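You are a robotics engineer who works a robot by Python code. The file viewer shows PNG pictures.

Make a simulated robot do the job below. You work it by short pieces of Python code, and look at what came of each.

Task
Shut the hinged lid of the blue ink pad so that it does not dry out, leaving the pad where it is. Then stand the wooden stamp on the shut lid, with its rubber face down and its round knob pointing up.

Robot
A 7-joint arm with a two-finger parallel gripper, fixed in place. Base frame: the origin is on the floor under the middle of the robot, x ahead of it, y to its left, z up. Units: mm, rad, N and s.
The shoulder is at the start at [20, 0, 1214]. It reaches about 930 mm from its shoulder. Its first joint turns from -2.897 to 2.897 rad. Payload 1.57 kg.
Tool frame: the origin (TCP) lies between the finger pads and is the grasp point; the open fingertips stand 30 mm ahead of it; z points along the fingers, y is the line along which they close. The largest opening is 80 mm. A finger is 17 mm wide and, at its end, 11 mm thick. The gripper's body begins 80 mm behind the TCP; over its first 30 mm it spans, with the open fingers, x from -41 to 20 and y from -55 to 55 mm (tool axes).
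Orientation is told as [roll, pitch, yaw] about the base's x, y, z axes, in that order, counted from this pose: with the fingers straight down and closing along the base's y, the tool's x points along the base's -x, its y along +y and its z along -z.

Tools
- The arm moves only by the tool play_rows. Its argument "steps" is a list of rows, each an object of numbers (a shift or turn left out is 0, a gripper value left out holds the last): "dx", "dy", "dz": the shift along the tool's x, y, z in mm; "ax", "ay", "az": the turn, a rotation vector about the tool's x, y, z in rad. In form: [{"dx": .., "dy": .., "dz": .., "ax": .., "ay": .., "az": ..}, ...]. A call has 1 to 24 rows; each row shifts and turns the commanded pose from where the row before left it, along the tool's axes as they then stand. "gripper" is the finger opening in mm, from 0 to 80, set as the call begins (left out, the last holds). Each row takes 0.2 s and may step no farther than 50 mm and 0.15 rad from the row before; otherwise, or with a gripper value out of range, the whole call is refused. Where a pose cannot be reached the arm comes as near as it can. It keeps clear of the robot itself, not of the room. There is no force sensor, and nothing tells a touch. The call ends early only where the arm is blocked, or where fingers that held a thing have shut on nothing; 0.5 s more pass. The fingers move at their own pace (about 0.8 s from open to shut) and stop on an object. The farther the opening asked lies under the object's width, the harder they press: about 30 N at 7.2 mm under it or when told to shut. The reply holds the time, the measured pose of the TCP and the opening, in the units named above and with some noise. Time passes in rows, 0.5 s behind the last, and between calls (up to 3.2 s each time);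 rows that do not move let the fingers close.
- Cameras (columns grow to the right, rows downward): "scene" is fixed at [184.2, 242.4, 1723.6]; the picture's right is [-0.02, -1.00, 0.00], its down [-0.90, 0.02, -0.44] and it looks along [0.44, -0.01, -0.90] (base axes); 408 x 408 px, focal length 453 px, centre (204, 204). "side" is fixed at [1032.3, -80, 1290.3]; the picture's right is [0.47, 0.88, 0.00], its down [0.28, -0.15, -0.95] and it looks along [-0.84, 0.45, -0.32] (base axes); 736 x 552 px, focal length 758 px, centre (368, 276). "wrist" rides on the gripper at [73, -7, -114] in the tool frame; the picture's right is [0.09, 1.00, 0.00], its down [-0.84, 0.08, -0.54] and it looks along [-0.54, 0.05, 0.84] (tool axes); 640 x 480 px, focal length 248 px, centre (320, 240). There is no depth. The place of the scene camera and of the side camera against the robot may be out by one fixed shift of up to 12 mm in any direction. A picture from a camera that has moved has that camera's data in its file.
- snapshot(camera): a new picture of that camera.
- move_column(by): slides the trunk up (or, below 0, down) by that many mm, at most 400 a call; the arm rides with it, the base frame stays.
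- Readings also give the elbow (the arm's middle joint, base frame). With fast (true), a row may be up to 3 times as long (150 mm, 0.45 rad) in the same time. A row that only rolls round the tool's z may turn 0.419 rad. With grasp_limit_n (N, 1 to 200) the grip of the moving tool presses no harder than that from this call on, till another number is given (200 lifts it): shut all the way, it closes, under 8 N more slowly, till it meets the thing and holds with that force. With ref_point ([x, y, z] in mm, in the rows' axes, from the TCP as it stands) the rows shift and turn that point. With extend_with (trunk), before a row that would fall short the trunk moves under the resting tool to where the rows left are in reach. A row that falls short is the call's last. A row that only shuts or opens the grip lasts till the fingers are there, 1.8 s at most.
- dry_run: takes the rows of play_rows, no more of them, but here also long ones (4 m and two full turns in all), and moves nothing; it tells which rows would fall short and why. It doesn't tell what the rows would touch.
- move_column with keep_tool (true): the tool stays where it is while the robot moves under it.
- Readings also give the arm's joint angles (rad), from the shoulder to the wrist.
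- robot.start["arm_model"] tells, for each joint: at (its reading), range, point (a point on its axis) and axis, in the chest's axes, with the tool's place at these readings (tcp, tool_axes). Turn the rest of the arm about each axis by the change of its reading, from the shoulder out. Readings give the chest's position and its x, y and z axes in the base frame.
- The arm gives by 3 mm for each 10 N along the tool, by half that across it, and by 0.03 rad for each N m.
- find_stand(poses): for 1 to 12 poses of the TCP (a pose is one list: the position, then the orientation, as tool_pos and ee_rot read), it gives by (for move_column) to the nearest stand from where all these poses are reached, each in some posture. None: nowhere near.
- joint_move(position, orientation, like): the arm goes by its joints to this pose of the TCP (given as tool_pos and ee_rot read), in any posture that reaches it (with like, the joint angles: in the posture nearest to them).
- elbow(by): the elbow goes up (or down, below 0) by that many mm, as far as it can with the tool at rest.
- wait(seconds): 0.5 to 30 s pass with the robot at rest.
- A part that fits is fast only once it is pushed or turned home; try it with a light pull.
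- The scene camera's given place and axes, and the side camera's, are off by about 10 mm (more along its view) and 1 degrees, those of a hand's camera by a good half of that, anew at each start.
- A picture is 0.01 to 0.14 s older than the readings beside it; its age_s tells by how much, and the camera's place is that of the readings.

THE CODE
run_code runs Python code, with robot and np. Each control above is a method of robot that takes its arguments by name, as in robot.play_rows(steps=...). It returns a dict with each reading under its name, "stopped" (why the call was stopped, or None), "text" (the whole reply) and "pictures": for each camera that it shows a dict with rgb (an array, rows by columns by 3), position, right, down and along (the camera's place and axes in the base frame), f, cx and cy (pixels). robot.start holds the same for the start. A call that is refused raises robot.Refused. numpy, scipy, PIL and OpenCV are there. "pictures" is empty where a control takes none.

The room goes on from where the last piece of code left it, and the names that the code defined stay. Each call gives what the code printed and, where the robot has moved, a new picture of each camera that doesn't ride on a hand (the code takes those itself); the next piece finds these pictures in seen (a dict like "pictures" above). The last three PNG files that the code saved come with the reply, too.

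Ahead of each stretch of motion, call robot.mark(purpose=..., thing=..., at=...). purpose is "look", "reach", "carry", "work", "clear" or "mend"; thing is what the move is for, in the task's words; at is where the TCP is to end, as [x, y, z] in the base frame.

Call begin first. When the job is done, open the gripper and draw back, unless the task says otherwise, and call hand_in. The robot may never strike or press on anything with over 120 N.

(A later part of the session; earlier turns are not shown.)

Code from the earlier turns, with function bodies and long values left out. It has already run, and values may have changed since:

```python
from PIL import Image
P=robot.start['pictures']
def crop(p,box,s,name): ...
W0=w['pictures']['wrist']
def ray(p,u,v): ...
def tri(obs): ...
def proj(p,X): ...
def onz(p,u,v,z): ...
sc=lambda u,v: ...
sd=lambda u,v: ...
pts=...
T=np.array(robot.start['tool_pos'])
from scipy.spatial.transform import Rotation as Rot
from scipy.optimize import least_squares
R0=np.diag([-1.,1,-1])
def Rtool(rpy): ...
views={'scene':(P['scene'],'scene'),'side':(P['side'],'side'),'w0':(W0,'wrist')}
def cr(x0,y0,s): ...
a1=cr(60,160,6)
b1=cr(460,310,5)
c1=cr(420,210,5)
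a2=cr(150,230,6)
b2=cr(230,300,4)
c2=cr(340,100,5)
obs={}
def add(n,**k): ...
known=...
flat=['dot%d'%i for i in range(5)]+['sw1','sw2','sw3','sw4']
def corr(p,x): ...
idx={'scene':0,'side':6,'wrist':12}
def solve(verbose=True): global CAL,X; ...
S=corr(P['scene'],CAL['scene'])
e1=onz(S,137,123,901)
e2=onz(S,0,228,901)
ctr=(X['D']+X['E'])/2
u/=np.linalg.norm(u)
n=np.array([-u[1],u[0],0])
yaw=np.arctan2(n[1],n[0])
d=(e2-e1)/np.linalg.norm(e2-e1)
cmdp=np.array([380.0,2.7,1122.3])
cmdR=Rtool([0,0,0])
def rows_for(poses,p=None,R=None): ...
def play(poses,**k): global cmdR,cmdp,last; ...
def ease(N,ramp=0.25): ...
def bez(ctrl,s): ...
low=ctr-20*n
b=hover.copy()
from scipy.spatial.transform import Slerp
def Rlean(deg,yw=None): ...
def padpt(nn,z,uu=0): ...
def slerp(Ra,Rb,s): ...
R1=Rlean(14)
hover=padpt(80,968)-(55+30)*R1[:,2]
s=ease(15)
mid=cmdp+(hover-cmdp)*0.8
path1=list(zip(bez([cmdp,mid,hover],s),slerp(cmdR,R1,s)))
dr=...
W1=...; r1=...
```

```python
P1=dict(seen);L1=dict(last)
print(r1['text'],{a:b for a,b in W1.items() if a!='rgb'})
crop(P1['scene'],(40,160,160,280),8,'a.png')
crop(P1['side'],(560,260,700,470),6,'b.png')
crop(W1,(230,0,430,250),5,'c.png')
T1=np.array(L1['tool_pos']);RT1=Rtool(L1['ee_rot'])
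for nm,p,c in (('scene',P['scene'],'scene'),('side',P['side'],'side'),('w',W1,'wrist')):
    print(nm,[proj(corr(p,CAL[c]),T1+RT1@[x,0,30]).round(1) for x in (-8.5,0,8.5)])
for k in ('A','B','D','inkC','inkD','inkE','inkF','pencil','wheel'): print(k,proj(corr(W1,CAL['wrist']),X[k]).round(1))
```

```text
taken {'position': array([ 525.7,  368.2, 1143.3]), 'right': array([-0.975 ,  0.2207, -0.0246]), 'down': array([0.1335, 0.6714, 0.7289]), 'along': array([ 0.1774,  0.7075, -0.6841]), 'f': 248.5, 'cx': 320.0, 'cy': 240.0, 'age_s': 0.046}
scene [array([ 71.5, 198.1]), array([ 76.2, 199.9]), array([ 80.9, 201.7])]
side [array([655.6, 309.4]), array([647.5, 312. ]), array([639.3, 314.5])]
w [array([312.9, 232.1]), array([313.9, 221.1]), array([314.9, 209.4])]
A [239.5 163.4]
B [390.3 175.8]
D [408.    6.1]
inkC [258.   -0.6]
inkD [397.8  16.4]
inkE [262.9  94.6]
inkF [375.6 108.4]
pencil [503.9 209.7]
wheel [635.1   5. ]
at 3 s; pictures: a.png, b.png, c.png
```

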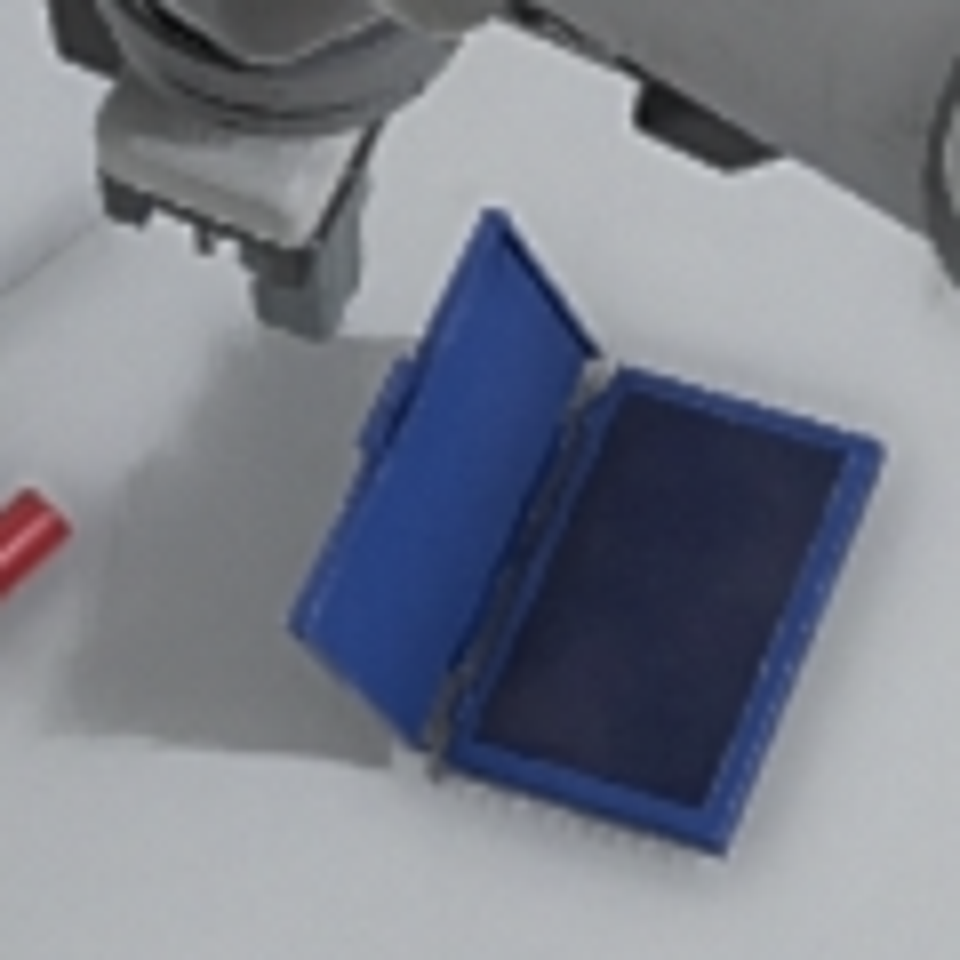

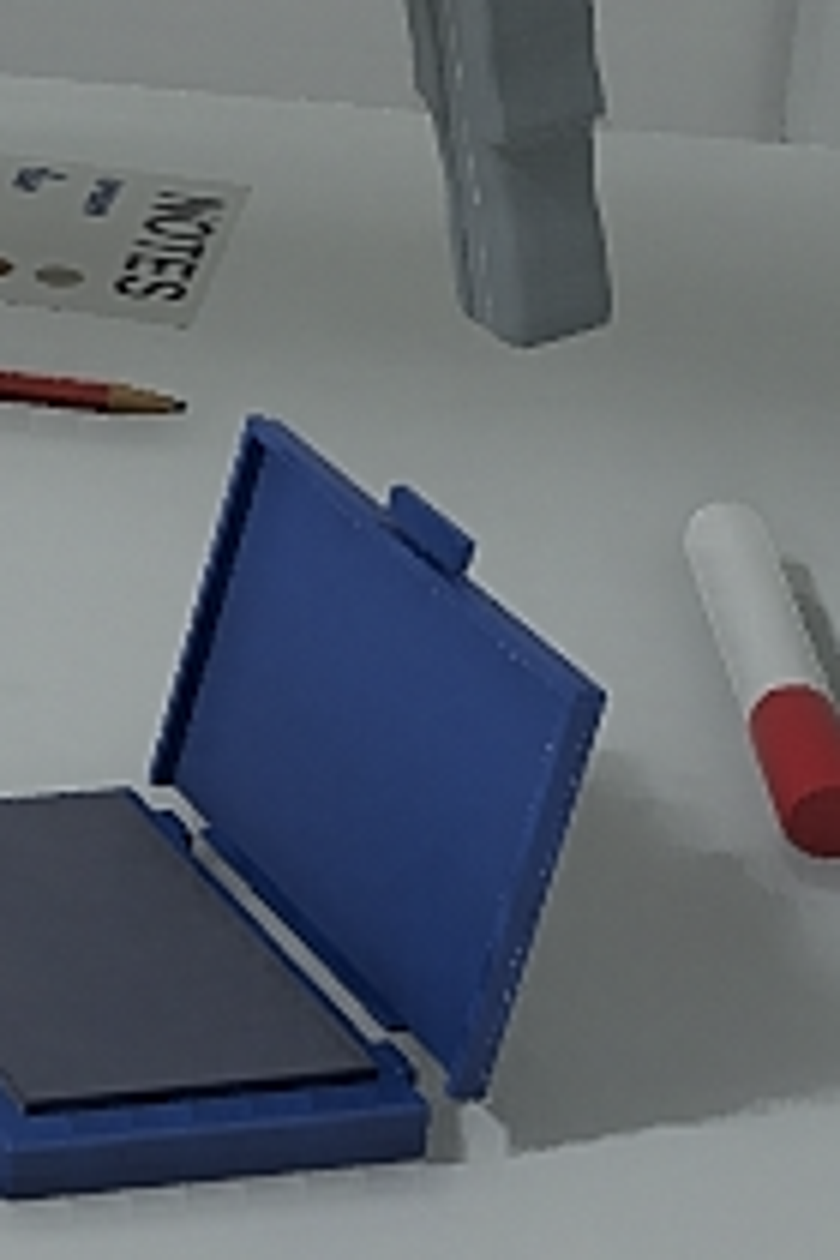

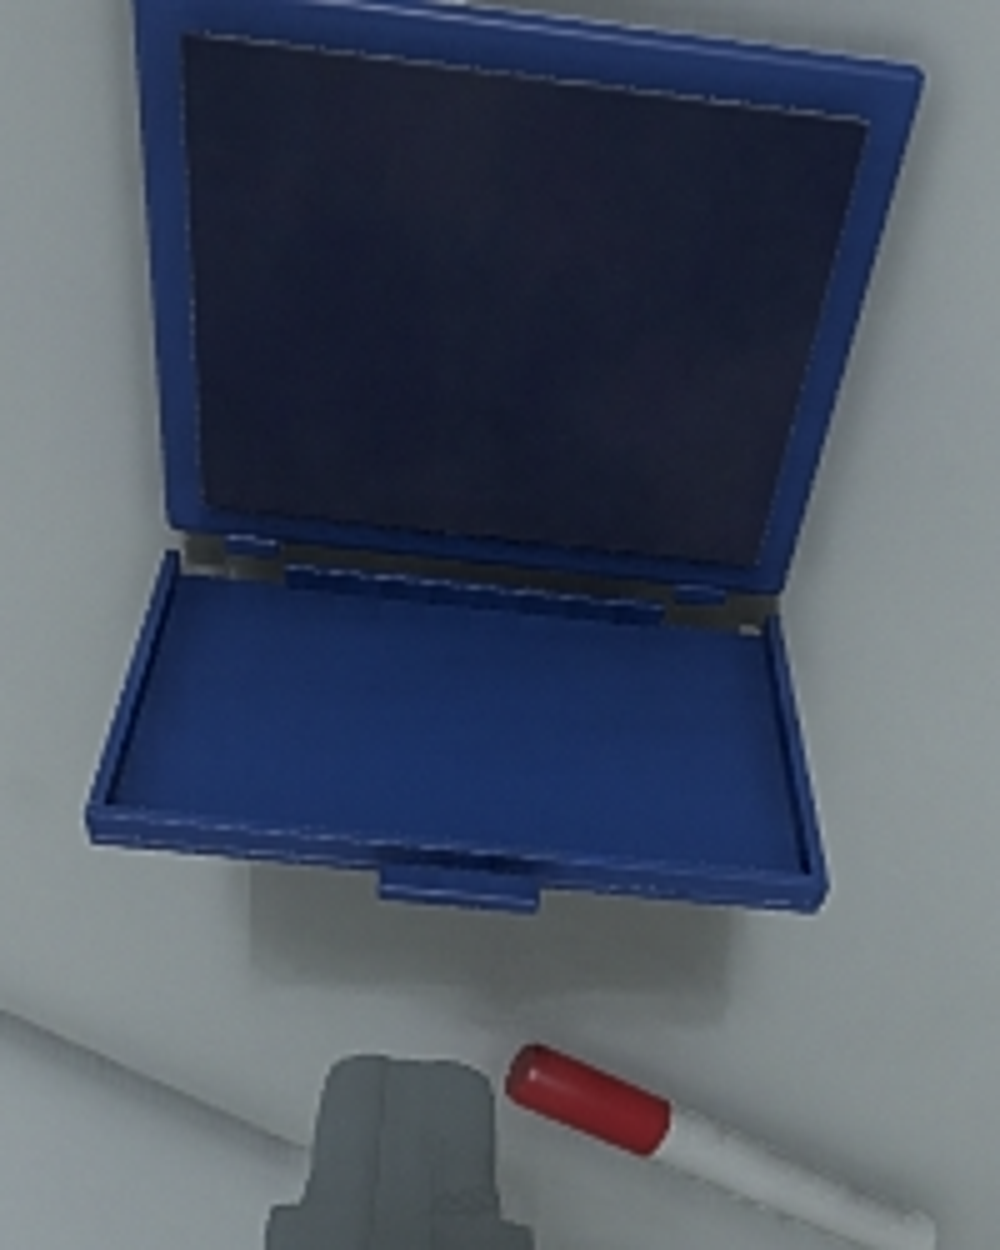

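```python
views['w1']=(W1,'wrist');c3=cr(230,0,5);b3=cr(560,260,6);a3=cr(40,160,8)
for k,uv in {'inkC':(183,33),'inkD':(870,122),'inkE':(204,505),'inkF':(760,566),'D':(920,72),'E':(168,526),'A':(88,832),'B':(825,898)}.items(): add(k,w1=c3(*uv))
add('pencil',w1=(1013/2,424/2));add('wheel',w1=(1271.5/2,26.5/2))
add('tabA',w1=c3(381,895),side=b3(474,543),scene=a3(396,362));add('tabB',w1=c3(539,911),side=b3(399,486),scene=a3(357,441))
add('Aout',w1=c3(90,843),side=b3(607,694));add('Ain',w1=c3(87,812),side=b3(577,690))
add('hAin',w1=c3(166,551),side=b3(447,1093))
add('knA',w1=c3(252,546),side=b3(392,1056));add('knB',w1=c3(700,595),side=b3(175,823))
add('ndot',w1=(1132/2,445/2),side=b3(59,275))
add('F',w1=c3(787,595),scene=a3(443,757))
tip1=T1+RT1@[0,0,30]
known+= [('side',tip1,b3(537,324),0.8),('w1',T1+RT1@[7,0,30],c3(408,1057),1.0),('scene',T1+RT1@[0,9,29],a3(292,328),1.0)]
solve()
ctr=(X['inkC']+X['inkD']+X['inkE']+X['inkF'])/4
print(ctr)
u2=X['C']-X['D']+X['A']-X['B']+X['inkC']-X['inkD']+X['inkE']-X['inkF'];print(np.degrees(np.arctan2(u2[1],u2[0])))
for k in ['A','B','C','D','E','F','tabA','tabB','Aout','Ain','hAin','knA','knB']: print(k,round((X[k]-ctr)@u,1),round((X[k]-ctr)@n,1),round(X[k][2],1))
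print('tip',(tip1-ctr)@u,(tip1-ctr)@n,tip1[2])
```

```text
cost 30.345204664732606
scene [-5.4 -5.8 11.6] [ 0.38 -0.89 -0.77]
side [ 0.8 -1.4  3.5] [-0.32 -0.89 -0.12]
wrist [ 5.2 -3.7 -5.4] [ 0.34  0.35 -0.34]
A [594.8 443.4 981.9] [0.7 0.9 1. ] {'scene': 0.4, 'side': 0.7, 'w0': 0.3, 'w1': 0.3}
B [490.2 475.2 982.2] [0.7 1.  1.2] {'scene': 0.9, 'side': 0.6, 'w1': 0.1}
C [566.9 359.7 911.2] [0.9 1.  1.1] {'scene': 0.2, 'side': 0.3, 'w0': 0.5}
D [465.1 392.2 911.7] [0.6 0.7 1.1] {'scene': 1.0, 'side': 0.3, 'w0': 0.4, 'w1': 0.2}
E [588.5 425.6 911.5] [0.7 0.9 1.1] {'scene': 0.4, 'side': 0.5, 'w0': 0.7, 'w1': 0.4}
inkC [562.7 367.  915.1] [0.6 0.8 0.9] {'scene': 0.3, 'side': 0.2, 'w0': 0.8, 'w1': 0.2}
inkD [472.4 395.6 915.1] [0.6 0.7 0.9] {'scene': 0.5, 'side': 0.6, 'w0': 0.8, 'w1': 0.2}
inkE [580.5 422.4 915. ] [0.7 0.9 0.9] {'scene': 0.8, 'side': 0.2, 'w0': 2.1, 'w1': 0.6}
inkF [489.8 451.6 915. ] [0.7 0.8 0.9] {'scene': 1.0, 'side': 1.2, 'w0': 1.0, 'w1': 0.6}
knob [607.3 275.1 964. ] [1. 1. 1.] {'scene': 0.5, 'side': 0.1, 'w0': 0.5}
st1 [614.3 243.1 916.7] [1.2 1.2 1.3] {'scene': 0.2, 'side': 0.1}
st2 [626.3 301.7 917.5] [1.2 1.2 1.3] {'scene': 0.1, 'side': 0.1}
st3 [588.3 248.3 917.3] [1.2 1.1 1.2] {'scene': 0.1, 'side': 0.1}
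st4 [601.1 306.9 917.1] [1.2 1.2 1.2] {'scene': 0.2, 'side': 0.1}
dot0 [441.9 210.  903.3] [0.6 0.6 0.8] {'scene': 0.2, 'side': 0.1, 'w0': 0.1}
dot1 [424.7 225.2 903.4] [0.6 0.5 0.8] {'scene': 0.1, 'side': 0.1, 'w0': 0.0}
dot2 [407.9 240.6 903.4] [0.6 0.5 0.8] {'scene': 0.1, 'side': 0.1, 'w0': 0.1}
dot3 [390.7 255.7 903.4] [0.6 0.5 0.8] {'scene': 0.1, 'side': 0.0, 'w0': 0.2}
dot4 [373.9 271.  903.3] [0.5 0.5 0.8] {'scene': 0.0, 'side': 0.1, 'w0': 0.1}
sw1 [449.6 189.3 903.2] [0.9 0.8 0.8] {'scene': 0.8, 'side': 0.5, 'w0': 0.2}
sw2 [500.5 245.6 903.3] [0.9 0.8 0.8] {'scene': 0.1, 'side': 0.1, 'w0': 0.1}
sw3 [406.  329.  903.2] [0.8 0.8 0.8] {'scene': 0.4, 'side': 0.8, 'w0': 1.0}
sw4 [355.7 273.6 903.3] [0.8 0.9 0.8] {'scene': 0.1, 'w0': 0.1}
tc [479.3  86.5 899.9] [1.1 0.8 1. ] {'scene': 0.3, 'side': 0.5, 'w0': 0.5}
wheel [311.  425.6 902.3] [1.  0.6 1.4] {'scene': 0.2, 'side': 0.2, 'w1': 0.1}
pencil [343.9 602.8 904.8] [1.1 1.4 1.6] {'scene': 0.3, 'side': 0.2, 'w1': 0.4}
gtc [ 436.  -133.9  712.9] [ 7.3  7.9 27.1] {'scene': 0.3, 'w0': 0.2}
tabA [554.2 459.1 986.8] [0.7 0.9 1.1] {'w1': 0.4, 'side': 0.3, 'scene': 0.9}
tabB [532.1 465.6 987.3] [0.6 0.9 1.1] {'w1': 0.2, 'side': 0.4, 'scene': 0.4}
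Aout [595.4 445.1 981.5] [0.7 0.9 1. ] {'w1': 0.0, 'side': 0.0}
Ain [593.5 440.2 982.3] [0.7 0.9 1. ] {'w1': 0.3, 'side': 0.4}
hAin [589.7 428.4 914.1] [0.8 0.9 1.1] {'w1': 0.4, 'side': 0.4}
knA [575.3 431.4 912.2] [0.7 0.9 1.1] {'w1': 0.2, 'side': 0.2}
knB [499.5 455.7 912.1] [0.8 1.  1.3] {'w1': 0.0, 'side': 0.0}
ndot [264.7 637.1 902.8] [4.1 4.5 3.7] {'w1': 0.0, 'side': 0.0}
F [484.8 457.7 914.9] [0.7 1.3 3. ] {'w1': 0.0, 'scene': 0.1}
side [-1.  -0.2]
side [-1.7  0.3]
scene [-1.  -0.7]
w0 [0.1 0.5]
w0 [-3.6 -0.5]
side [-0.4  0.3]
w1 [1.2 0.7]
scene [-0.2  0.5]
[526.3529935  409.15069582 915.07784457]
-17.505890070214143
A 54.6 53.7 981.9
B -54.7 51.8 982.2
C 53.9 -34.5 911.2
D -53.0 -35.0 911.7
E 54.1 34.8 911.5
F -54.5 33.4 914.9
tabA 11.1 56.1 986.8
tabB -11.9 55.5 987.3
Aout 54.6 55.4 981.5
Ain 54.3 50.2 982.3
hAin 54.4 37.8 914.1
knA 39.7 36.2 912.2
knB -39.9 36.0 912.1
tip 4.704219698831947 65.77461934504844 1021.388749115469
at 3 s; pictures: none, as the robot has not moved
```

```python
ang=np.radians(-17.6);u=np.array([np.cos(ang),np.sin(ang),0]);n=np.array([-u[1],u[0],0]);yaw=np.arctan2(n[1],n[0])
edge=np.array([7,0,30.])
def pose_edge(nn,z,lean):
    R=Rlean(lean);return (padpt(nn,z)-R@edge,R)
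def arc(th,r=57,t=6.5):
    a=np.radians(th);return 36.5-r*np.cos(a)+t*np.sin(a),912+r*np.sin(a)+t*np.cos(a)
pre,Rp=pose_edge(69,969,14)
s=ease(5,0.35)
pa=[(q,Rp) for q in bez([cmdp,pose_edge(68,1000,14)[0],pre],s)]
pb=[pose_edge(nn,969,14) for nn in (64,57,49,41)]+[pose_edge(*arc(th),14*min(1,th/75)) for th in (80,72,64,56,50)]
print(robot.dry_run(steps=rows_for(pa+pb))['text'])
robot.mark(purpose='reach',thing='hinged lid of the blue ink pad',at=[float(v) for v in pre])
play(pa)
sA=robot.snapshot(camera='side')['pictures']['side'];crop(sA,(500,280,720,480),5,'a.png')
if last['stopped'] is None and np.linalg.norm(np.array(last['tool_pos'])-cmdp)<4:
    robot.mark(purpose='work',thing='hinged lid of the blue ink pad',at=[float(v) for v in pose_edge(*arc(0),0)[0]])
    play(pb)
    sB=robot.snapshot(camera='side')['pictures']['side'];crop(sB,(480,280,700,480),5,'b.png')
    W2=robot.snapshot(camera='wrist')['pictures']['wrist'];Image.fromarray(W2['rgb']).resize((1280,960),Image.BICUBIC).save('c.png')
```

```text
every row is in reach
time_s: 4.9
tool_pos: [546.9, 473.9, 999.9]
ee_rot: [-0.005, -0.247, 1.267]
width: 0.0
joint angles: [-0.531, 1.166, 0.394, 0.881, -0.279, 0.93, -0.464]
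elbow: [308.9, 183.7, 1325.4]
joints allow a turn about the tool's z of: [3.84, -2.793]
trunk travel left (down, up): [-394.0, 86.0]
chest position: [0.3, -0.4, 1213.9]
chest axes: [[1.0, 0.0, 0.0], [0.0, 1.0, 0.0], [0.0, 0.0, 1.0]]
cmd [547.1 474.5 999.8] stopped None
time_s: 7.1
tool_pos: [527.9, 416.1, 991.1]
ee_rot: [0.002, -0.162, 1.266]
width: 0.0
joint angles: [-0.463, 1.052, 0.368, 1.138, -0.291, 0.869, -0.459]
elbow: [307.2, 156.9, 1365.0]
joints allow a turn about the tool's z of: [4.014, -2.793]
trunk travel left (down, up): [-394.0, 86.0]
chest position: [0.3, -0.5, 1213.9]
chest axes: [[1.0, 0.0, 0.0], [0.0, 1.0, 0.0001], [0.0, -0.0001, 1.0]]
cmd [528.4 415.7 990.6] stopped None
at 7 s; pictures: scene, side, a.png, b.png, c.png
```

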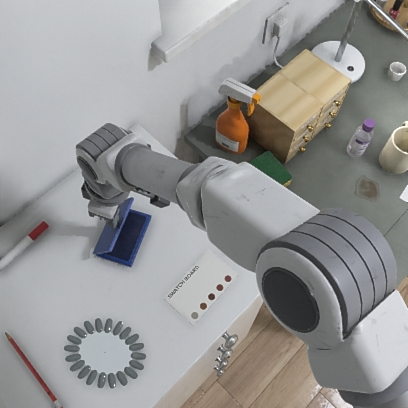

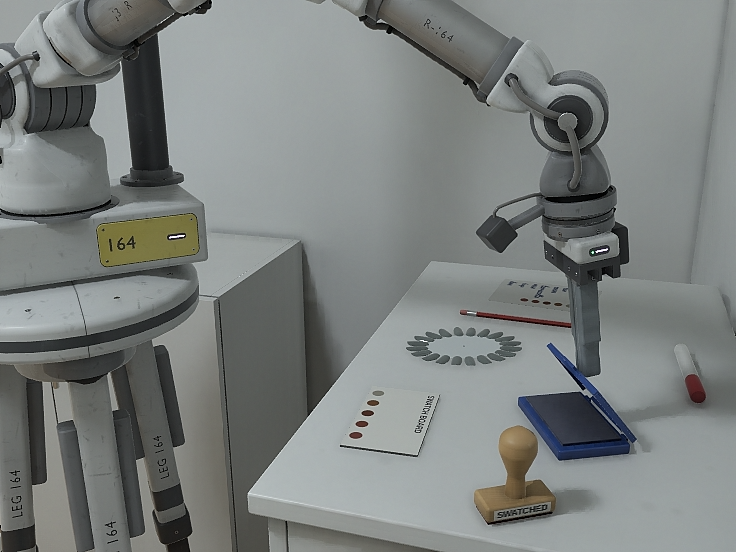

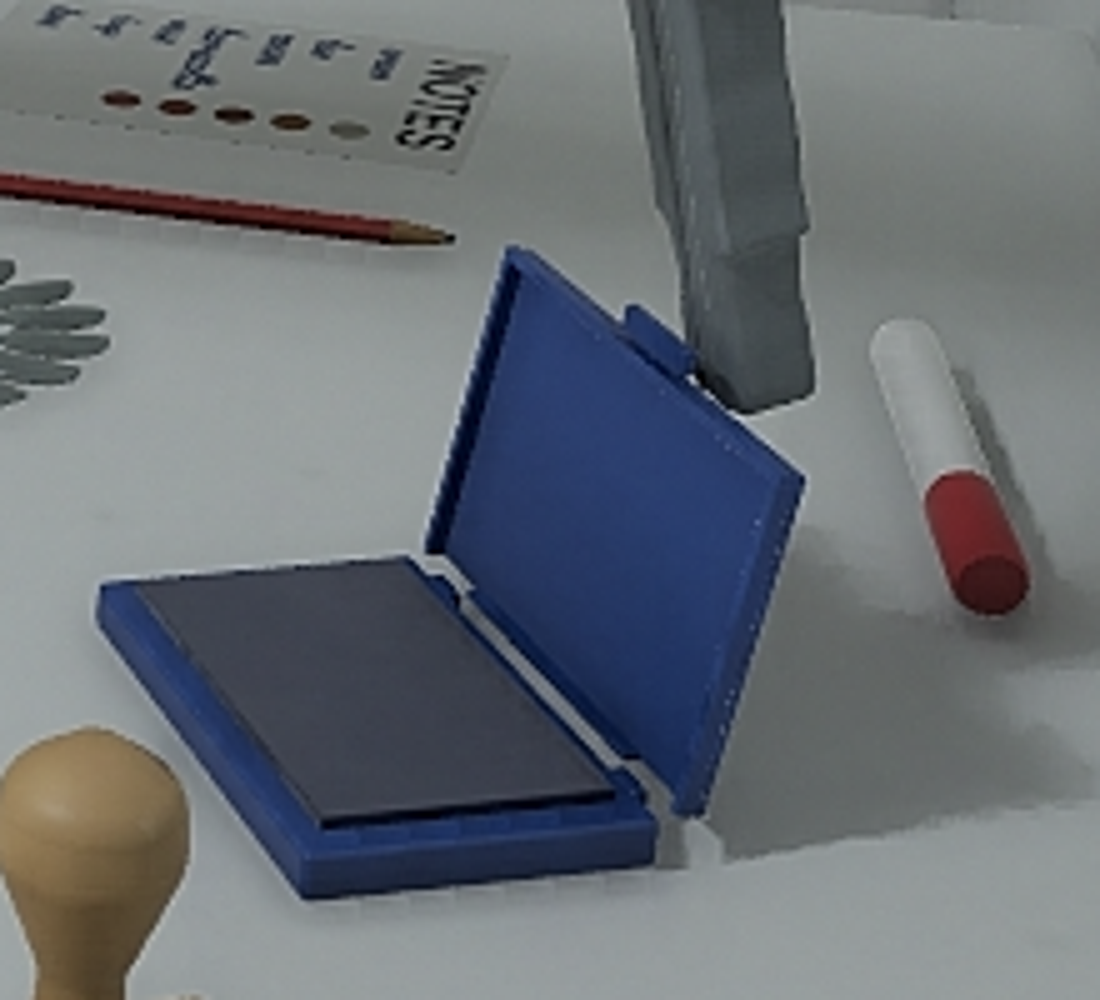

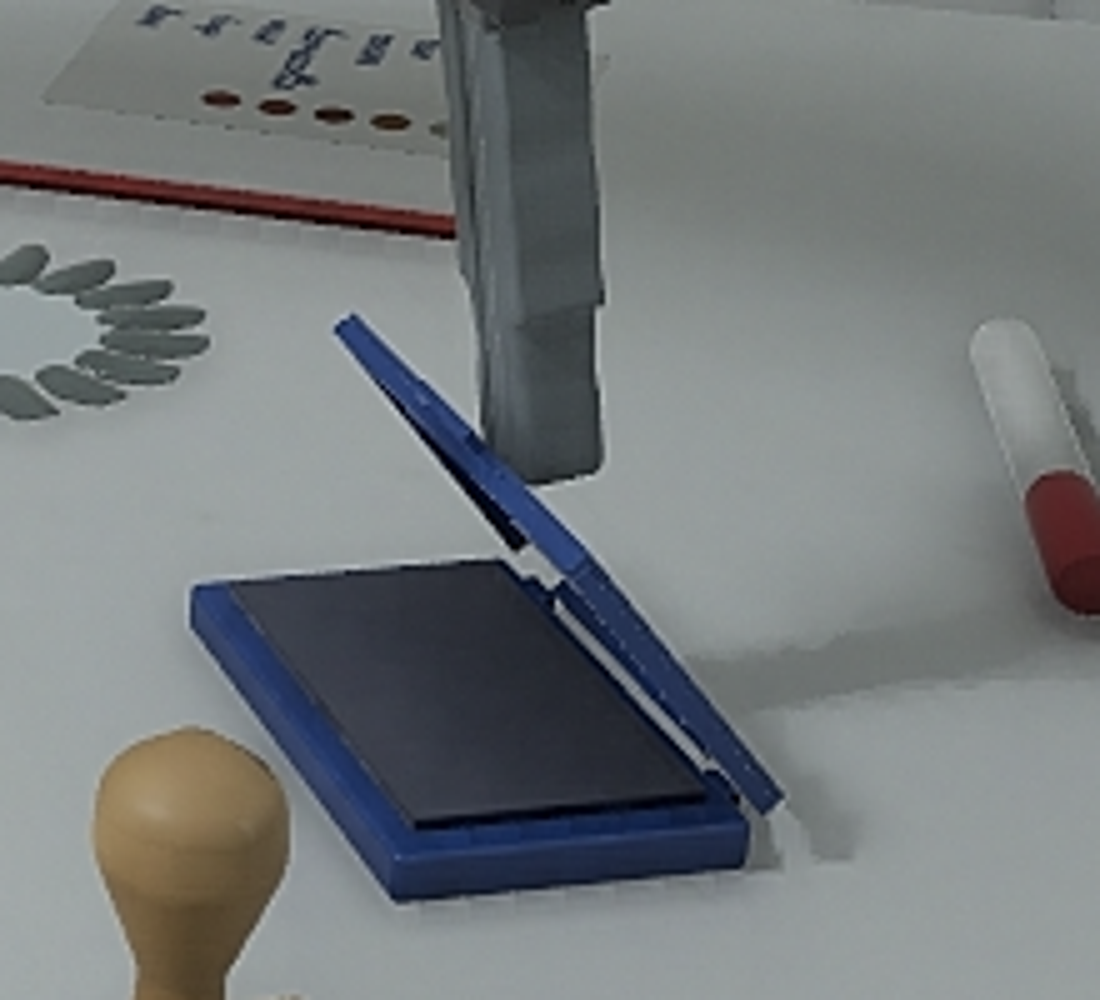

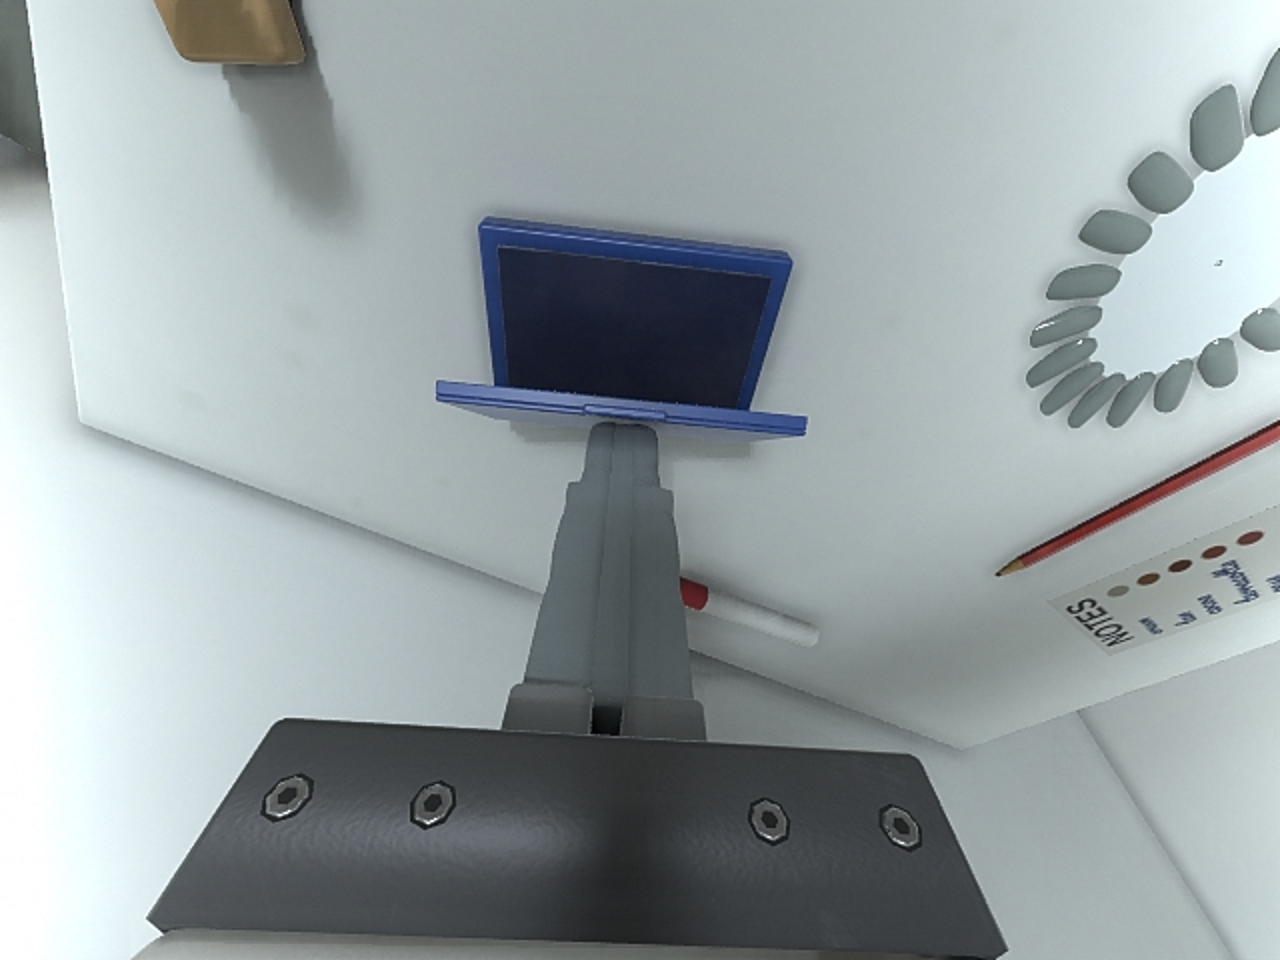

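```python
L2=dict(last)
ctr=ctr-1.0*n
pc=[pose_edge(*arc(th),14*th/75) for th in (45,38,30,22,15,9,4,0)]+[pose_edge(arc(0)[0],916,0)]
robot.mark(purpose='work',thing='hinged lid of the blue ink pad',at=[float(v) for v in pc[-1][0]])
play(pc)
L3=dict(last)
sC=robot.snapshot(camera='side')['pictures']['side'];crop(sC,(500,350,660,480),7,'b.png')
r3=robot.snapshot(camera='wrist');W3=r3['pictures']['wrist'];Image.fromarray(W3['rgb']).resize((1280,960),Image.BICUBIC).save('c.png')
crop(W3,(200,150,440,300),5,'a.png')
```

```text
time_s: 9.2
tool_pos: [520.6, 395.4, 947.0]
ee_rot: [0.002, -0.004, 1.265]
width: 0.0
joint angles: [-0.518, 1.148, 0.304, 1.049, -0.326, 0.988, -0.435]
elbow: [311.1, 177.8, 1334.0]
joints allow a turn about the tool's z of: [4.014, -2.793]
trunk travel left (down, up): [-394.0, 86.0]
chest position: [0.3, -0.5, 1213.9]
chest axes: [[1.0, 0.0, 0.0], [0.0, 1.0, 0.0001], [0.0, -0.0001, 1.0]]
cmd [522.  395.3 946. ] stopped None
at 9 s; pictures: scene, side, b.png, c.png, a.png
```

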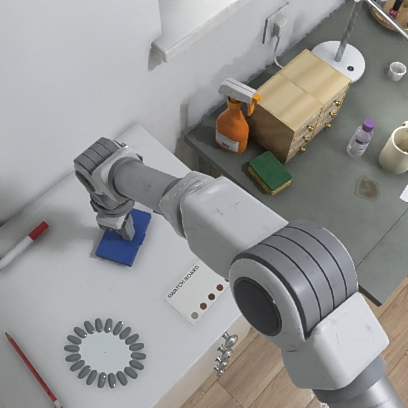

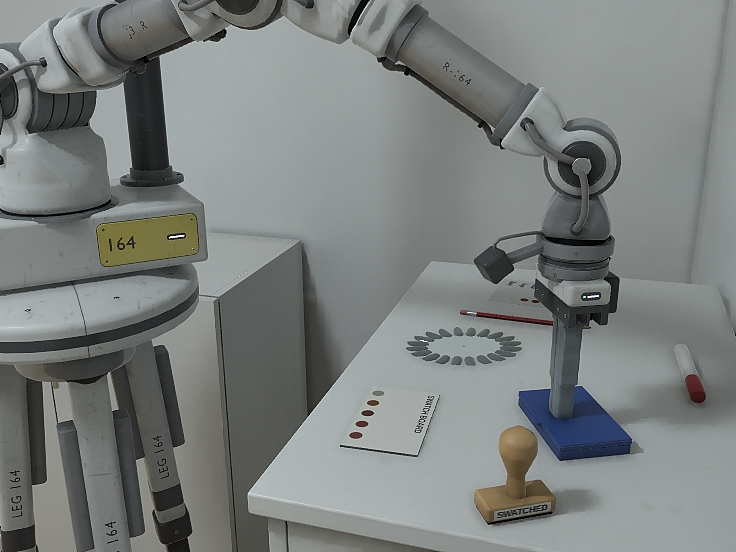

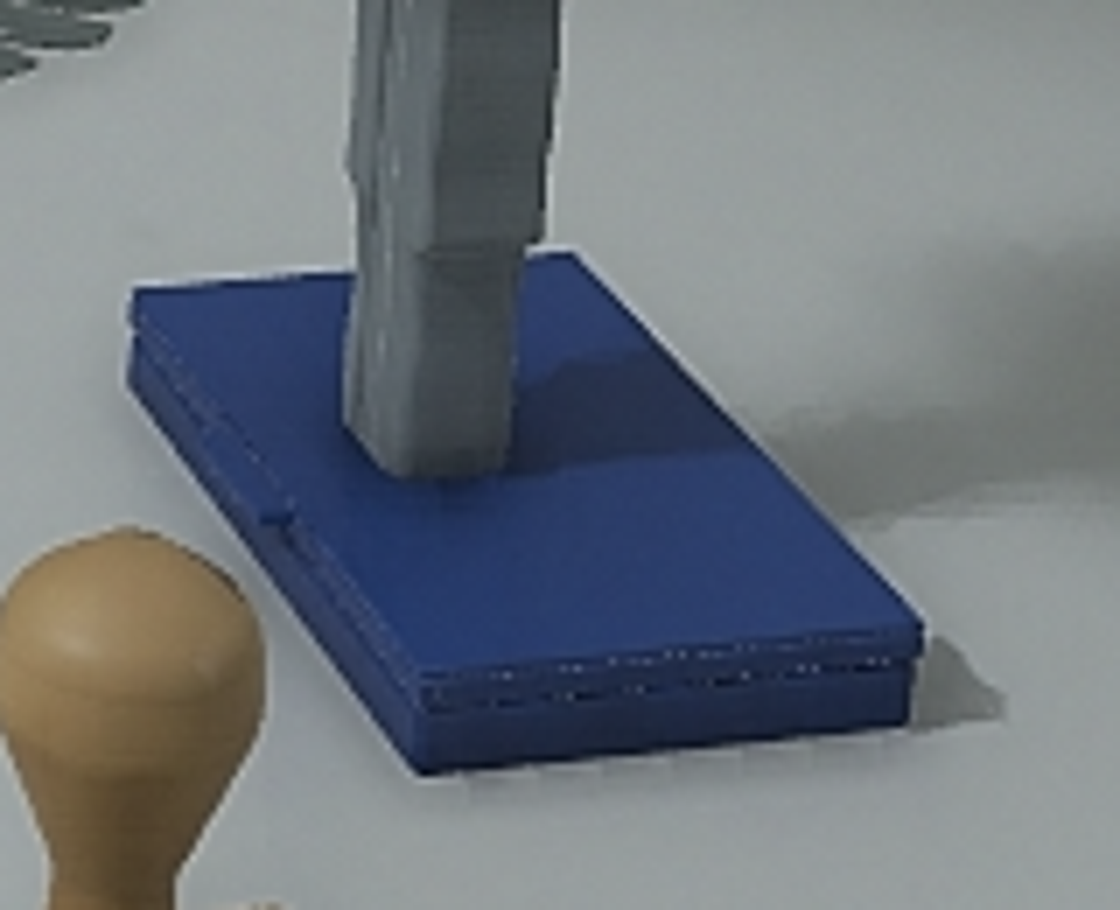

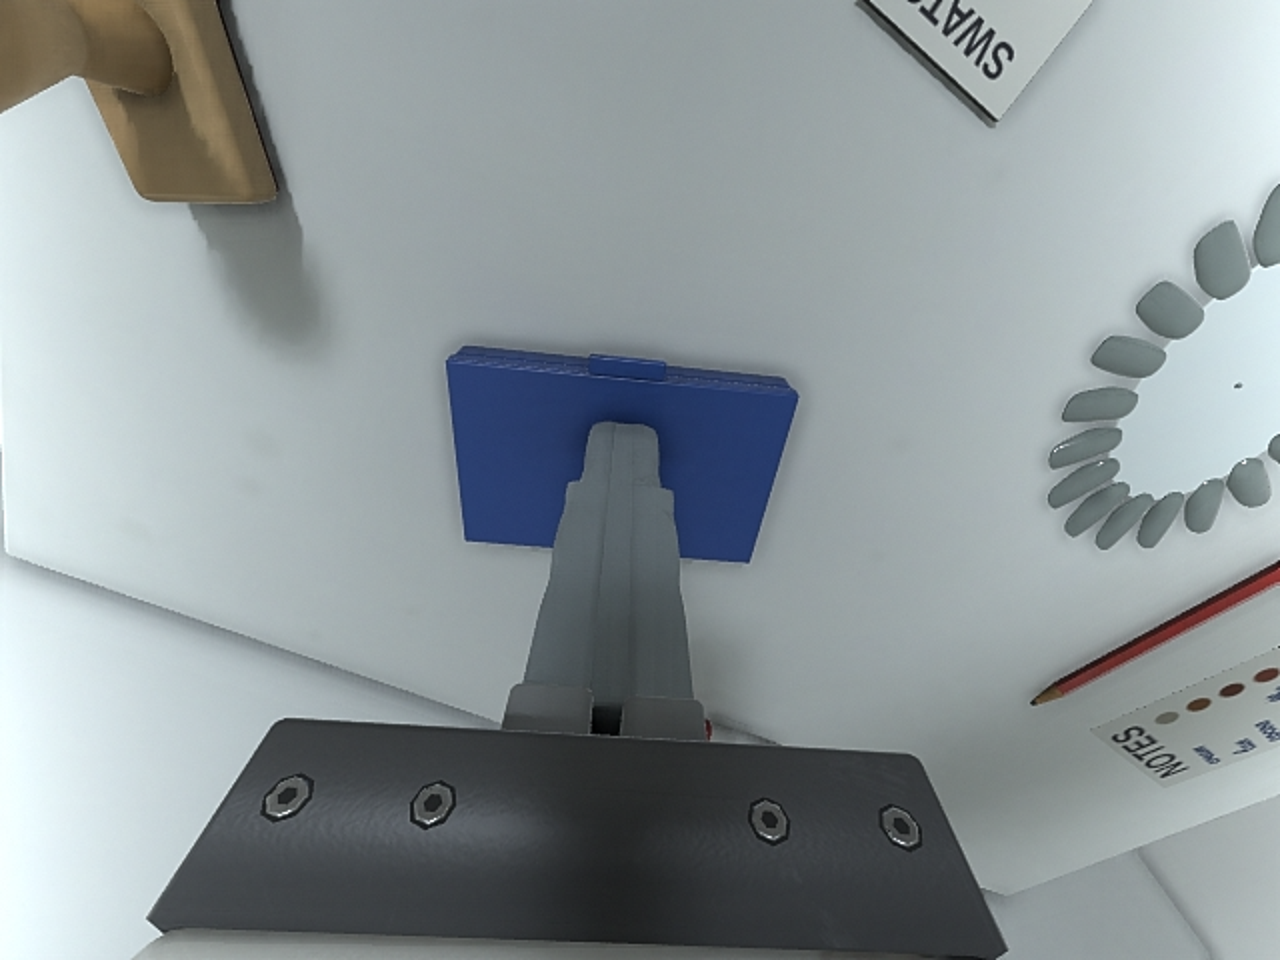

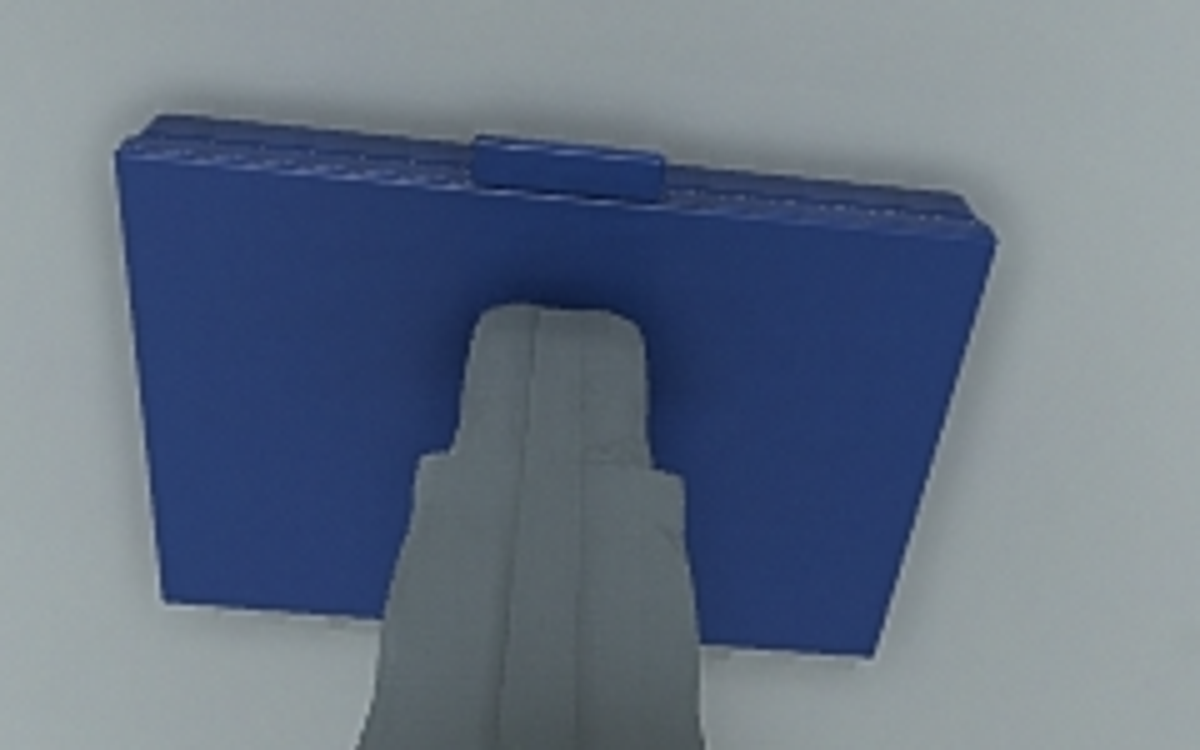

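```python
views['w2']=(W2,'wrist');views['w3']=(W3,'wrist');h=cr(0,0,2);b4=cr(500,350,7);c4=cr(200,150,5)
add('wheel',w2=h(1218.5,263),w3=h(1238,385.5));add('pencil',w2=h(996,574),w3=h(1032,703));add('ndot',w2=h(1118,591),w3=h(1166,718))
add('sw3',w3=h(998,120))
add('LC',w3=c4(117,156),side=b4(421,675));add('LD',w3=c4(997,243),side=b4(134,290));add('LE',w3=c4(164,602),side=b4(923,622));add('LF',w3=c4(874,658),side=b4(576,252))
T3=np.array(L3['tool_pos']);RT3=Rtool(L3['ee_rot'])
known+=[('side',T3+RT3@[0,0,30],b4(428,450),0.8)]
solve()
for k in ['LC','LD','LE','LF']: print(k,round((X[k]-ctr)@u,1),round((X[k]-ctr)@n,1),round(X[k][2],1))
lidc=np.mean([X[k] for k in ['LC','LD','LE','LF']],0);stc=np.mean([X['st%d'%i] for i in (1,2,3,4)],0);print(lidc,stc,X['knob'])
SD=corr(P['side'],CAL['side'])
def height(uv,xy):
    o,d=ray(SD,*uv);t=((np.array(xy)[:2]-o[:2])@d[:2])/(d[:2]@d[:2]);return (o+t*d).round(1)
for nm,uv in {'top':(291,577),'widest':(291,672),'neck':(281,825)}.items(): print(nm,height(b1(*uv),X['knob']))
print('stamp bottom',height(b1(142,1073),X['st1']),'pad bottom',height(b4(420,775),X['LC']))
print('knob dia',np.linalg.norm(height(b1(193,672),X['knob'])-height(b1(390,672),X['knob'])))
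sl=X['st2']-X['st1']+X['st4']-X['st3'];syaw=np.arctan2(sl[1],sl[0]);print(np.degrees(syaw))
```

```text
cost 38.295542919284806
scene [-6.7 -6.4 11.2] [ 0.32 -0.76 -0.73]
side [ 0.1 -1.   3.7] [-0.28 -0.86 -0.01]
wrist [ 5.2 -3.7 -6.3] [ 0.42  0.25 -0.27]
A [595.  442.6 981.8] [0.6 0.8 0.9] {'scene': 0.4, 'side': 0.6, 'w0': 0.3, 'w1': 0.2}
B [490.2 474.8 982. ] [0.7 1.  1.1] {'scene': 1.0, 'side': 0.7, 'w1': 0.1}
C [566.7 358.9 911.1] [0.9 1.  1. ] {'scene': 0.2, 'side': 0.3, 'w0': 0.5}
D [464.9 391.4 911.8] [0.6 0.6 1. ] {'scene': 0.9, 'side': 0.4, 'w0': 0.4, 'w1': 0.2}
E [588.6 424.6 911.4] [0.7 0.8 1. ] {'scene': 0.5, 'side': 0.6, 'w0': 0.8, 'w1': 0.5}
inkC [562.6 366.  915.1] [0.6 0.7 0.8] {'scene': 0.5, 'side': 0.1, 'w0': 0.9, 'w1': 0.3}
inkD [472.2 394.9 915.1] [0.6 0.6 0.8] {'scene': 0.5, 'side': 0.6, 'w0': 0.9, 'w1': 0.2}
inkE [580.5 421.4 915. ] [0.7 0.8 0.8] {'scene': 0.9, 'side': 0.2, 'w0': 2.0, 'w1': 0.6}
inkF [489.7 450.8 915. ] [0.7 0.8 0.8] {'scene': 1.0, 'side': 1.2, 'w0': 0.9, 'w1': 0.6}
knob [607.  274.3 963.9] [0.9 0.9 0.9] {'scene': 0.5, 'side': 0.1, 'w0': 0.4}
st1 [614.  242.3 916.7] [1.2 1.1 1.2] {'scene': 0.2, 'side': 0.1}
st2 [626.  300.9 917.4] [1.2 1.2 1.2] {'scene': 0.1, 'side': 0.1}
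st3 [587.9 247.6 917.3] [1.2 1.1 1.2] {'scene': 0.1, 'side': 0.0}
st4 [600.8 306.1 917. ] [1.2 1.2 1.2] {'scene': 0.2, 'side': 0.1}
dot0 [441.4 209.5 903.5] [0.6 0.5 0.6] {'scene': 0.2, 'side': 0.1, 'w0': 0.1}
dot1 [424.2 224.7 903.5] [0.6 0.5 0.6] {'scene': 0.1, 'side': 0.1, 'w0': 0.0}
dot2 [407.5 240.1 903.5] [0.5 0.5 0.6] {'scene': 0.1, 'side': 0.1, 'w0': 0.1}
dot3 [390.3 255.3 903.5] [0.5 0.5 0.7] {'scene': 0.1, 'side': 0.1, 'w0': 0.2}
dot4 [373.5 270.6 903.5] [0.5 0.5 0.7] {'scene': 0.0, 'side': 0.1, 'w0': 0.1}
sw1 [449.1 188.8 903.4] [0.9 0.7 0.7] {'scene': 0.8, 'side': 0.5, 'w0': 0.2}
sw2 [500.1 245.  903.5] [0.8 0.8 0.7] {'scene': 0.1, 'side': 0.0, 'w0': 0.1}
sw3 [405.5 329.  903.3] [0.6 0.5 0.7] {'scene': 0.7, 'side': 0.5, 'w0': 1.1, 'w3': 0.3}
sw4 [355.3 273.3 903.5] [0.8 0.9 0.7] {'scene': 0.1, 'w0': 0.1}
tc [478.7  85.9 900.1] [1.  0.8 0.9] {'scene': 0.3, 'side': 0.5, 'w0': 0.6}
wheel [310.4 425.1 902.5] [0.9 0.6 1.1] {'scene': 0.1, 'side': 0.2, 'w1': 0.6, 'w2': 1.1, 'w3': 0.2}
pencil [343.7 602.4 904.3] [1.  1.3 1.2] {'scene': 0.4, 'side': 0.4, 'w1': 0.1, 'w2': 0.2, 'w3': 0.3}
gtc [ 434.3 -134.4  714.7] [ 6.9  7.7 26.6] {'scene': 0.3, 'w0': 0.3}
tabA [554.2 458.5 986.6] [0.6 0.9 1. ] {'w1': 0.4, 'side': 0.2, 'scene': 0.9}
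tabB [532.1 465.  987.2] [0.6 0.9 1. ] {'w1': 0.3, 'side': 0.5, 'scene': 0.4}
Aout [595.5 444.2 981.4] [0.7 0.9 0.9] {'w1': 0.1, 'side': 0.2}
Ain [593.7 439.3 982.2] [0.7 0.9 0.9] {'w1': 0.2, 'side': 0.2}
hAin [589.8 427.4 914.1] [0.7 0.9 1. ] {'w1': 0.4, 'side': 0.5}
knA [575.3 430.4 912.2] [0.7 0.9 1. ] {'w1': 0.2, 'side': 0.3}
knB [499.4 455.  912. ] [0.8 0.9 1.2] {'w1': 0.0, 'side': 0.1}
ndot [263.5 638.1 901.7] [2.7 3.2 2.2] {'w1': 0.2, 'side': 0.2, 'w2': 0.6, 'w3': 0.4}
F [484.7 457.1 914.6] [0.7 1.3 3. ] {'w1': 0.0, 'scene': 0.1}
LC [567.3 356.9 917.3] [0.7 0.8 0.9] {'w3': 0.2, 'side': 0.2}
LD [463.2 390.6 917.6] [0.8 0.9 1.3] {'w3': 0.1, 'side': 0.2}
LE [588.9 423.6 917.8] [0.7 0.9 1. ] {'w3': 0.3, 'side': 0.4}
LF [484.7 457.8 917.4] [0.8 1.3 1.3] {'w3': 0.3, 'side': 0.4}
side [-0.7  0.5]
side [-1.3  0.9]
scene [-1.3 -1. ]
w0 [0.9 1.1]
w0 [-3.5 -0.1]
side [ 0.1 -0.1]
w1 [1.6 1.3]
scene [-0.5  0.4]
side [-2.1  0.4]
LC 54.8 -36.4 917.3
LD -54.6 -35.8 917.6
LE 55.2 33.6 917.8
LF -54.4 34.8 917.4
[526.0226802  407.21731658 917.52324838] [607.17254214 274.22331135 917.08393515] [607.03834366 274.30103109 963.94315016]
top [606.4 273.5 981.3]
widest [607.  274.3 964. ]
neck [607.1 274.3 935.4]
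stamp bottom [614.5 243.  902.9] pad bottom [567.8 357.5 902.3]
knob dia 31.280185421445264
77.99371533022205
at 9 s; pictures: none, as the robot has not moved
```

```python
K=X['knob'].copy();Rg=Rtool([0,0,syaw])
hov=np.array([K[0],K[1],1022.])
s=np.array([0.05,0.14,0.26,0.39,0.52,0.65,0.77,0.88,0.96,1.0])
pp=bez([cmdp,cmdp+[0,0,85],hov+[-10,14,40],hov],s);print(pp.round(0))
pd_=list(zip(pp,slerp(cmdR,Rg,(s-0.05)/0.95)))
dr=robot.dry_run(steps=rows_for(pd_+[([K[0],K[1],966],Rg)]));print(dr['text'])
if 'would fall short' not in dr['text']:
    robot.mark(purpose='reach',thing='wooden stamp',at=[float(K[0]),float(K[1]),966.])
    play(pd_,gripper=56)
    L4=dict(last)
    sD=robot.snapshot(camera='side')['pictures']['side'];crop(sD,(440,340,660,540),5,'b.png')
    W4=robot.snapshot(camera='wrist')['pictures']['wrist'];Image.fromarray(W4['rgb']).resize((1280,960),Image.BICUBIC).save('c.png')
    print('knob predicted (x2)',2*proj(corr(W4,CAL['wrist']),K))
    crop(sD,(500,350,660,480),7,'a.png')
```

```text
[[ 522.  395.  956.]
 [ 525.  391.  974.]
 [ 532.  381.  995.]
 [ 543.  366. 1013.]
 [ 556.  348. 1027.]
 [ 570.  327. 1036.]
 [ 584.  307. 1039.]
 [ 596.  289. 1037.]
 [ 604.  278. 1029.]
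 [ 607.  274. 1022.]]
every row is in reach
time_s: 11.6
tool_pos: [606.9, 272.3, 1021.1]
ee_rot: [0.0, 0.002, 1.358]
width: 56.2
joint angles: [-0.284, 1.065, 0.333, 0.986, -0.323, 1.138, -0.766]
elbow: [332.4, 105.1, 1361.6]
joints allow a turn about the tool's z of: [4.189, -2.443]
trunk travel left (down, up): [-394.0, 86.0]
chest position: [0.3, -0.4, 1213.9]
chest axes: [[1.0, 0.0, -0.0001], [0.0, 1.0, 0.0], [0.0001, 0.0, 1.0]]
cmd [ 607.   274.3 1022. ] stopped None
knob predicted (x2) [627.84877376 411.66494763]
at 12 s; pictures: scene, side, b.png, c.png, a.png
```

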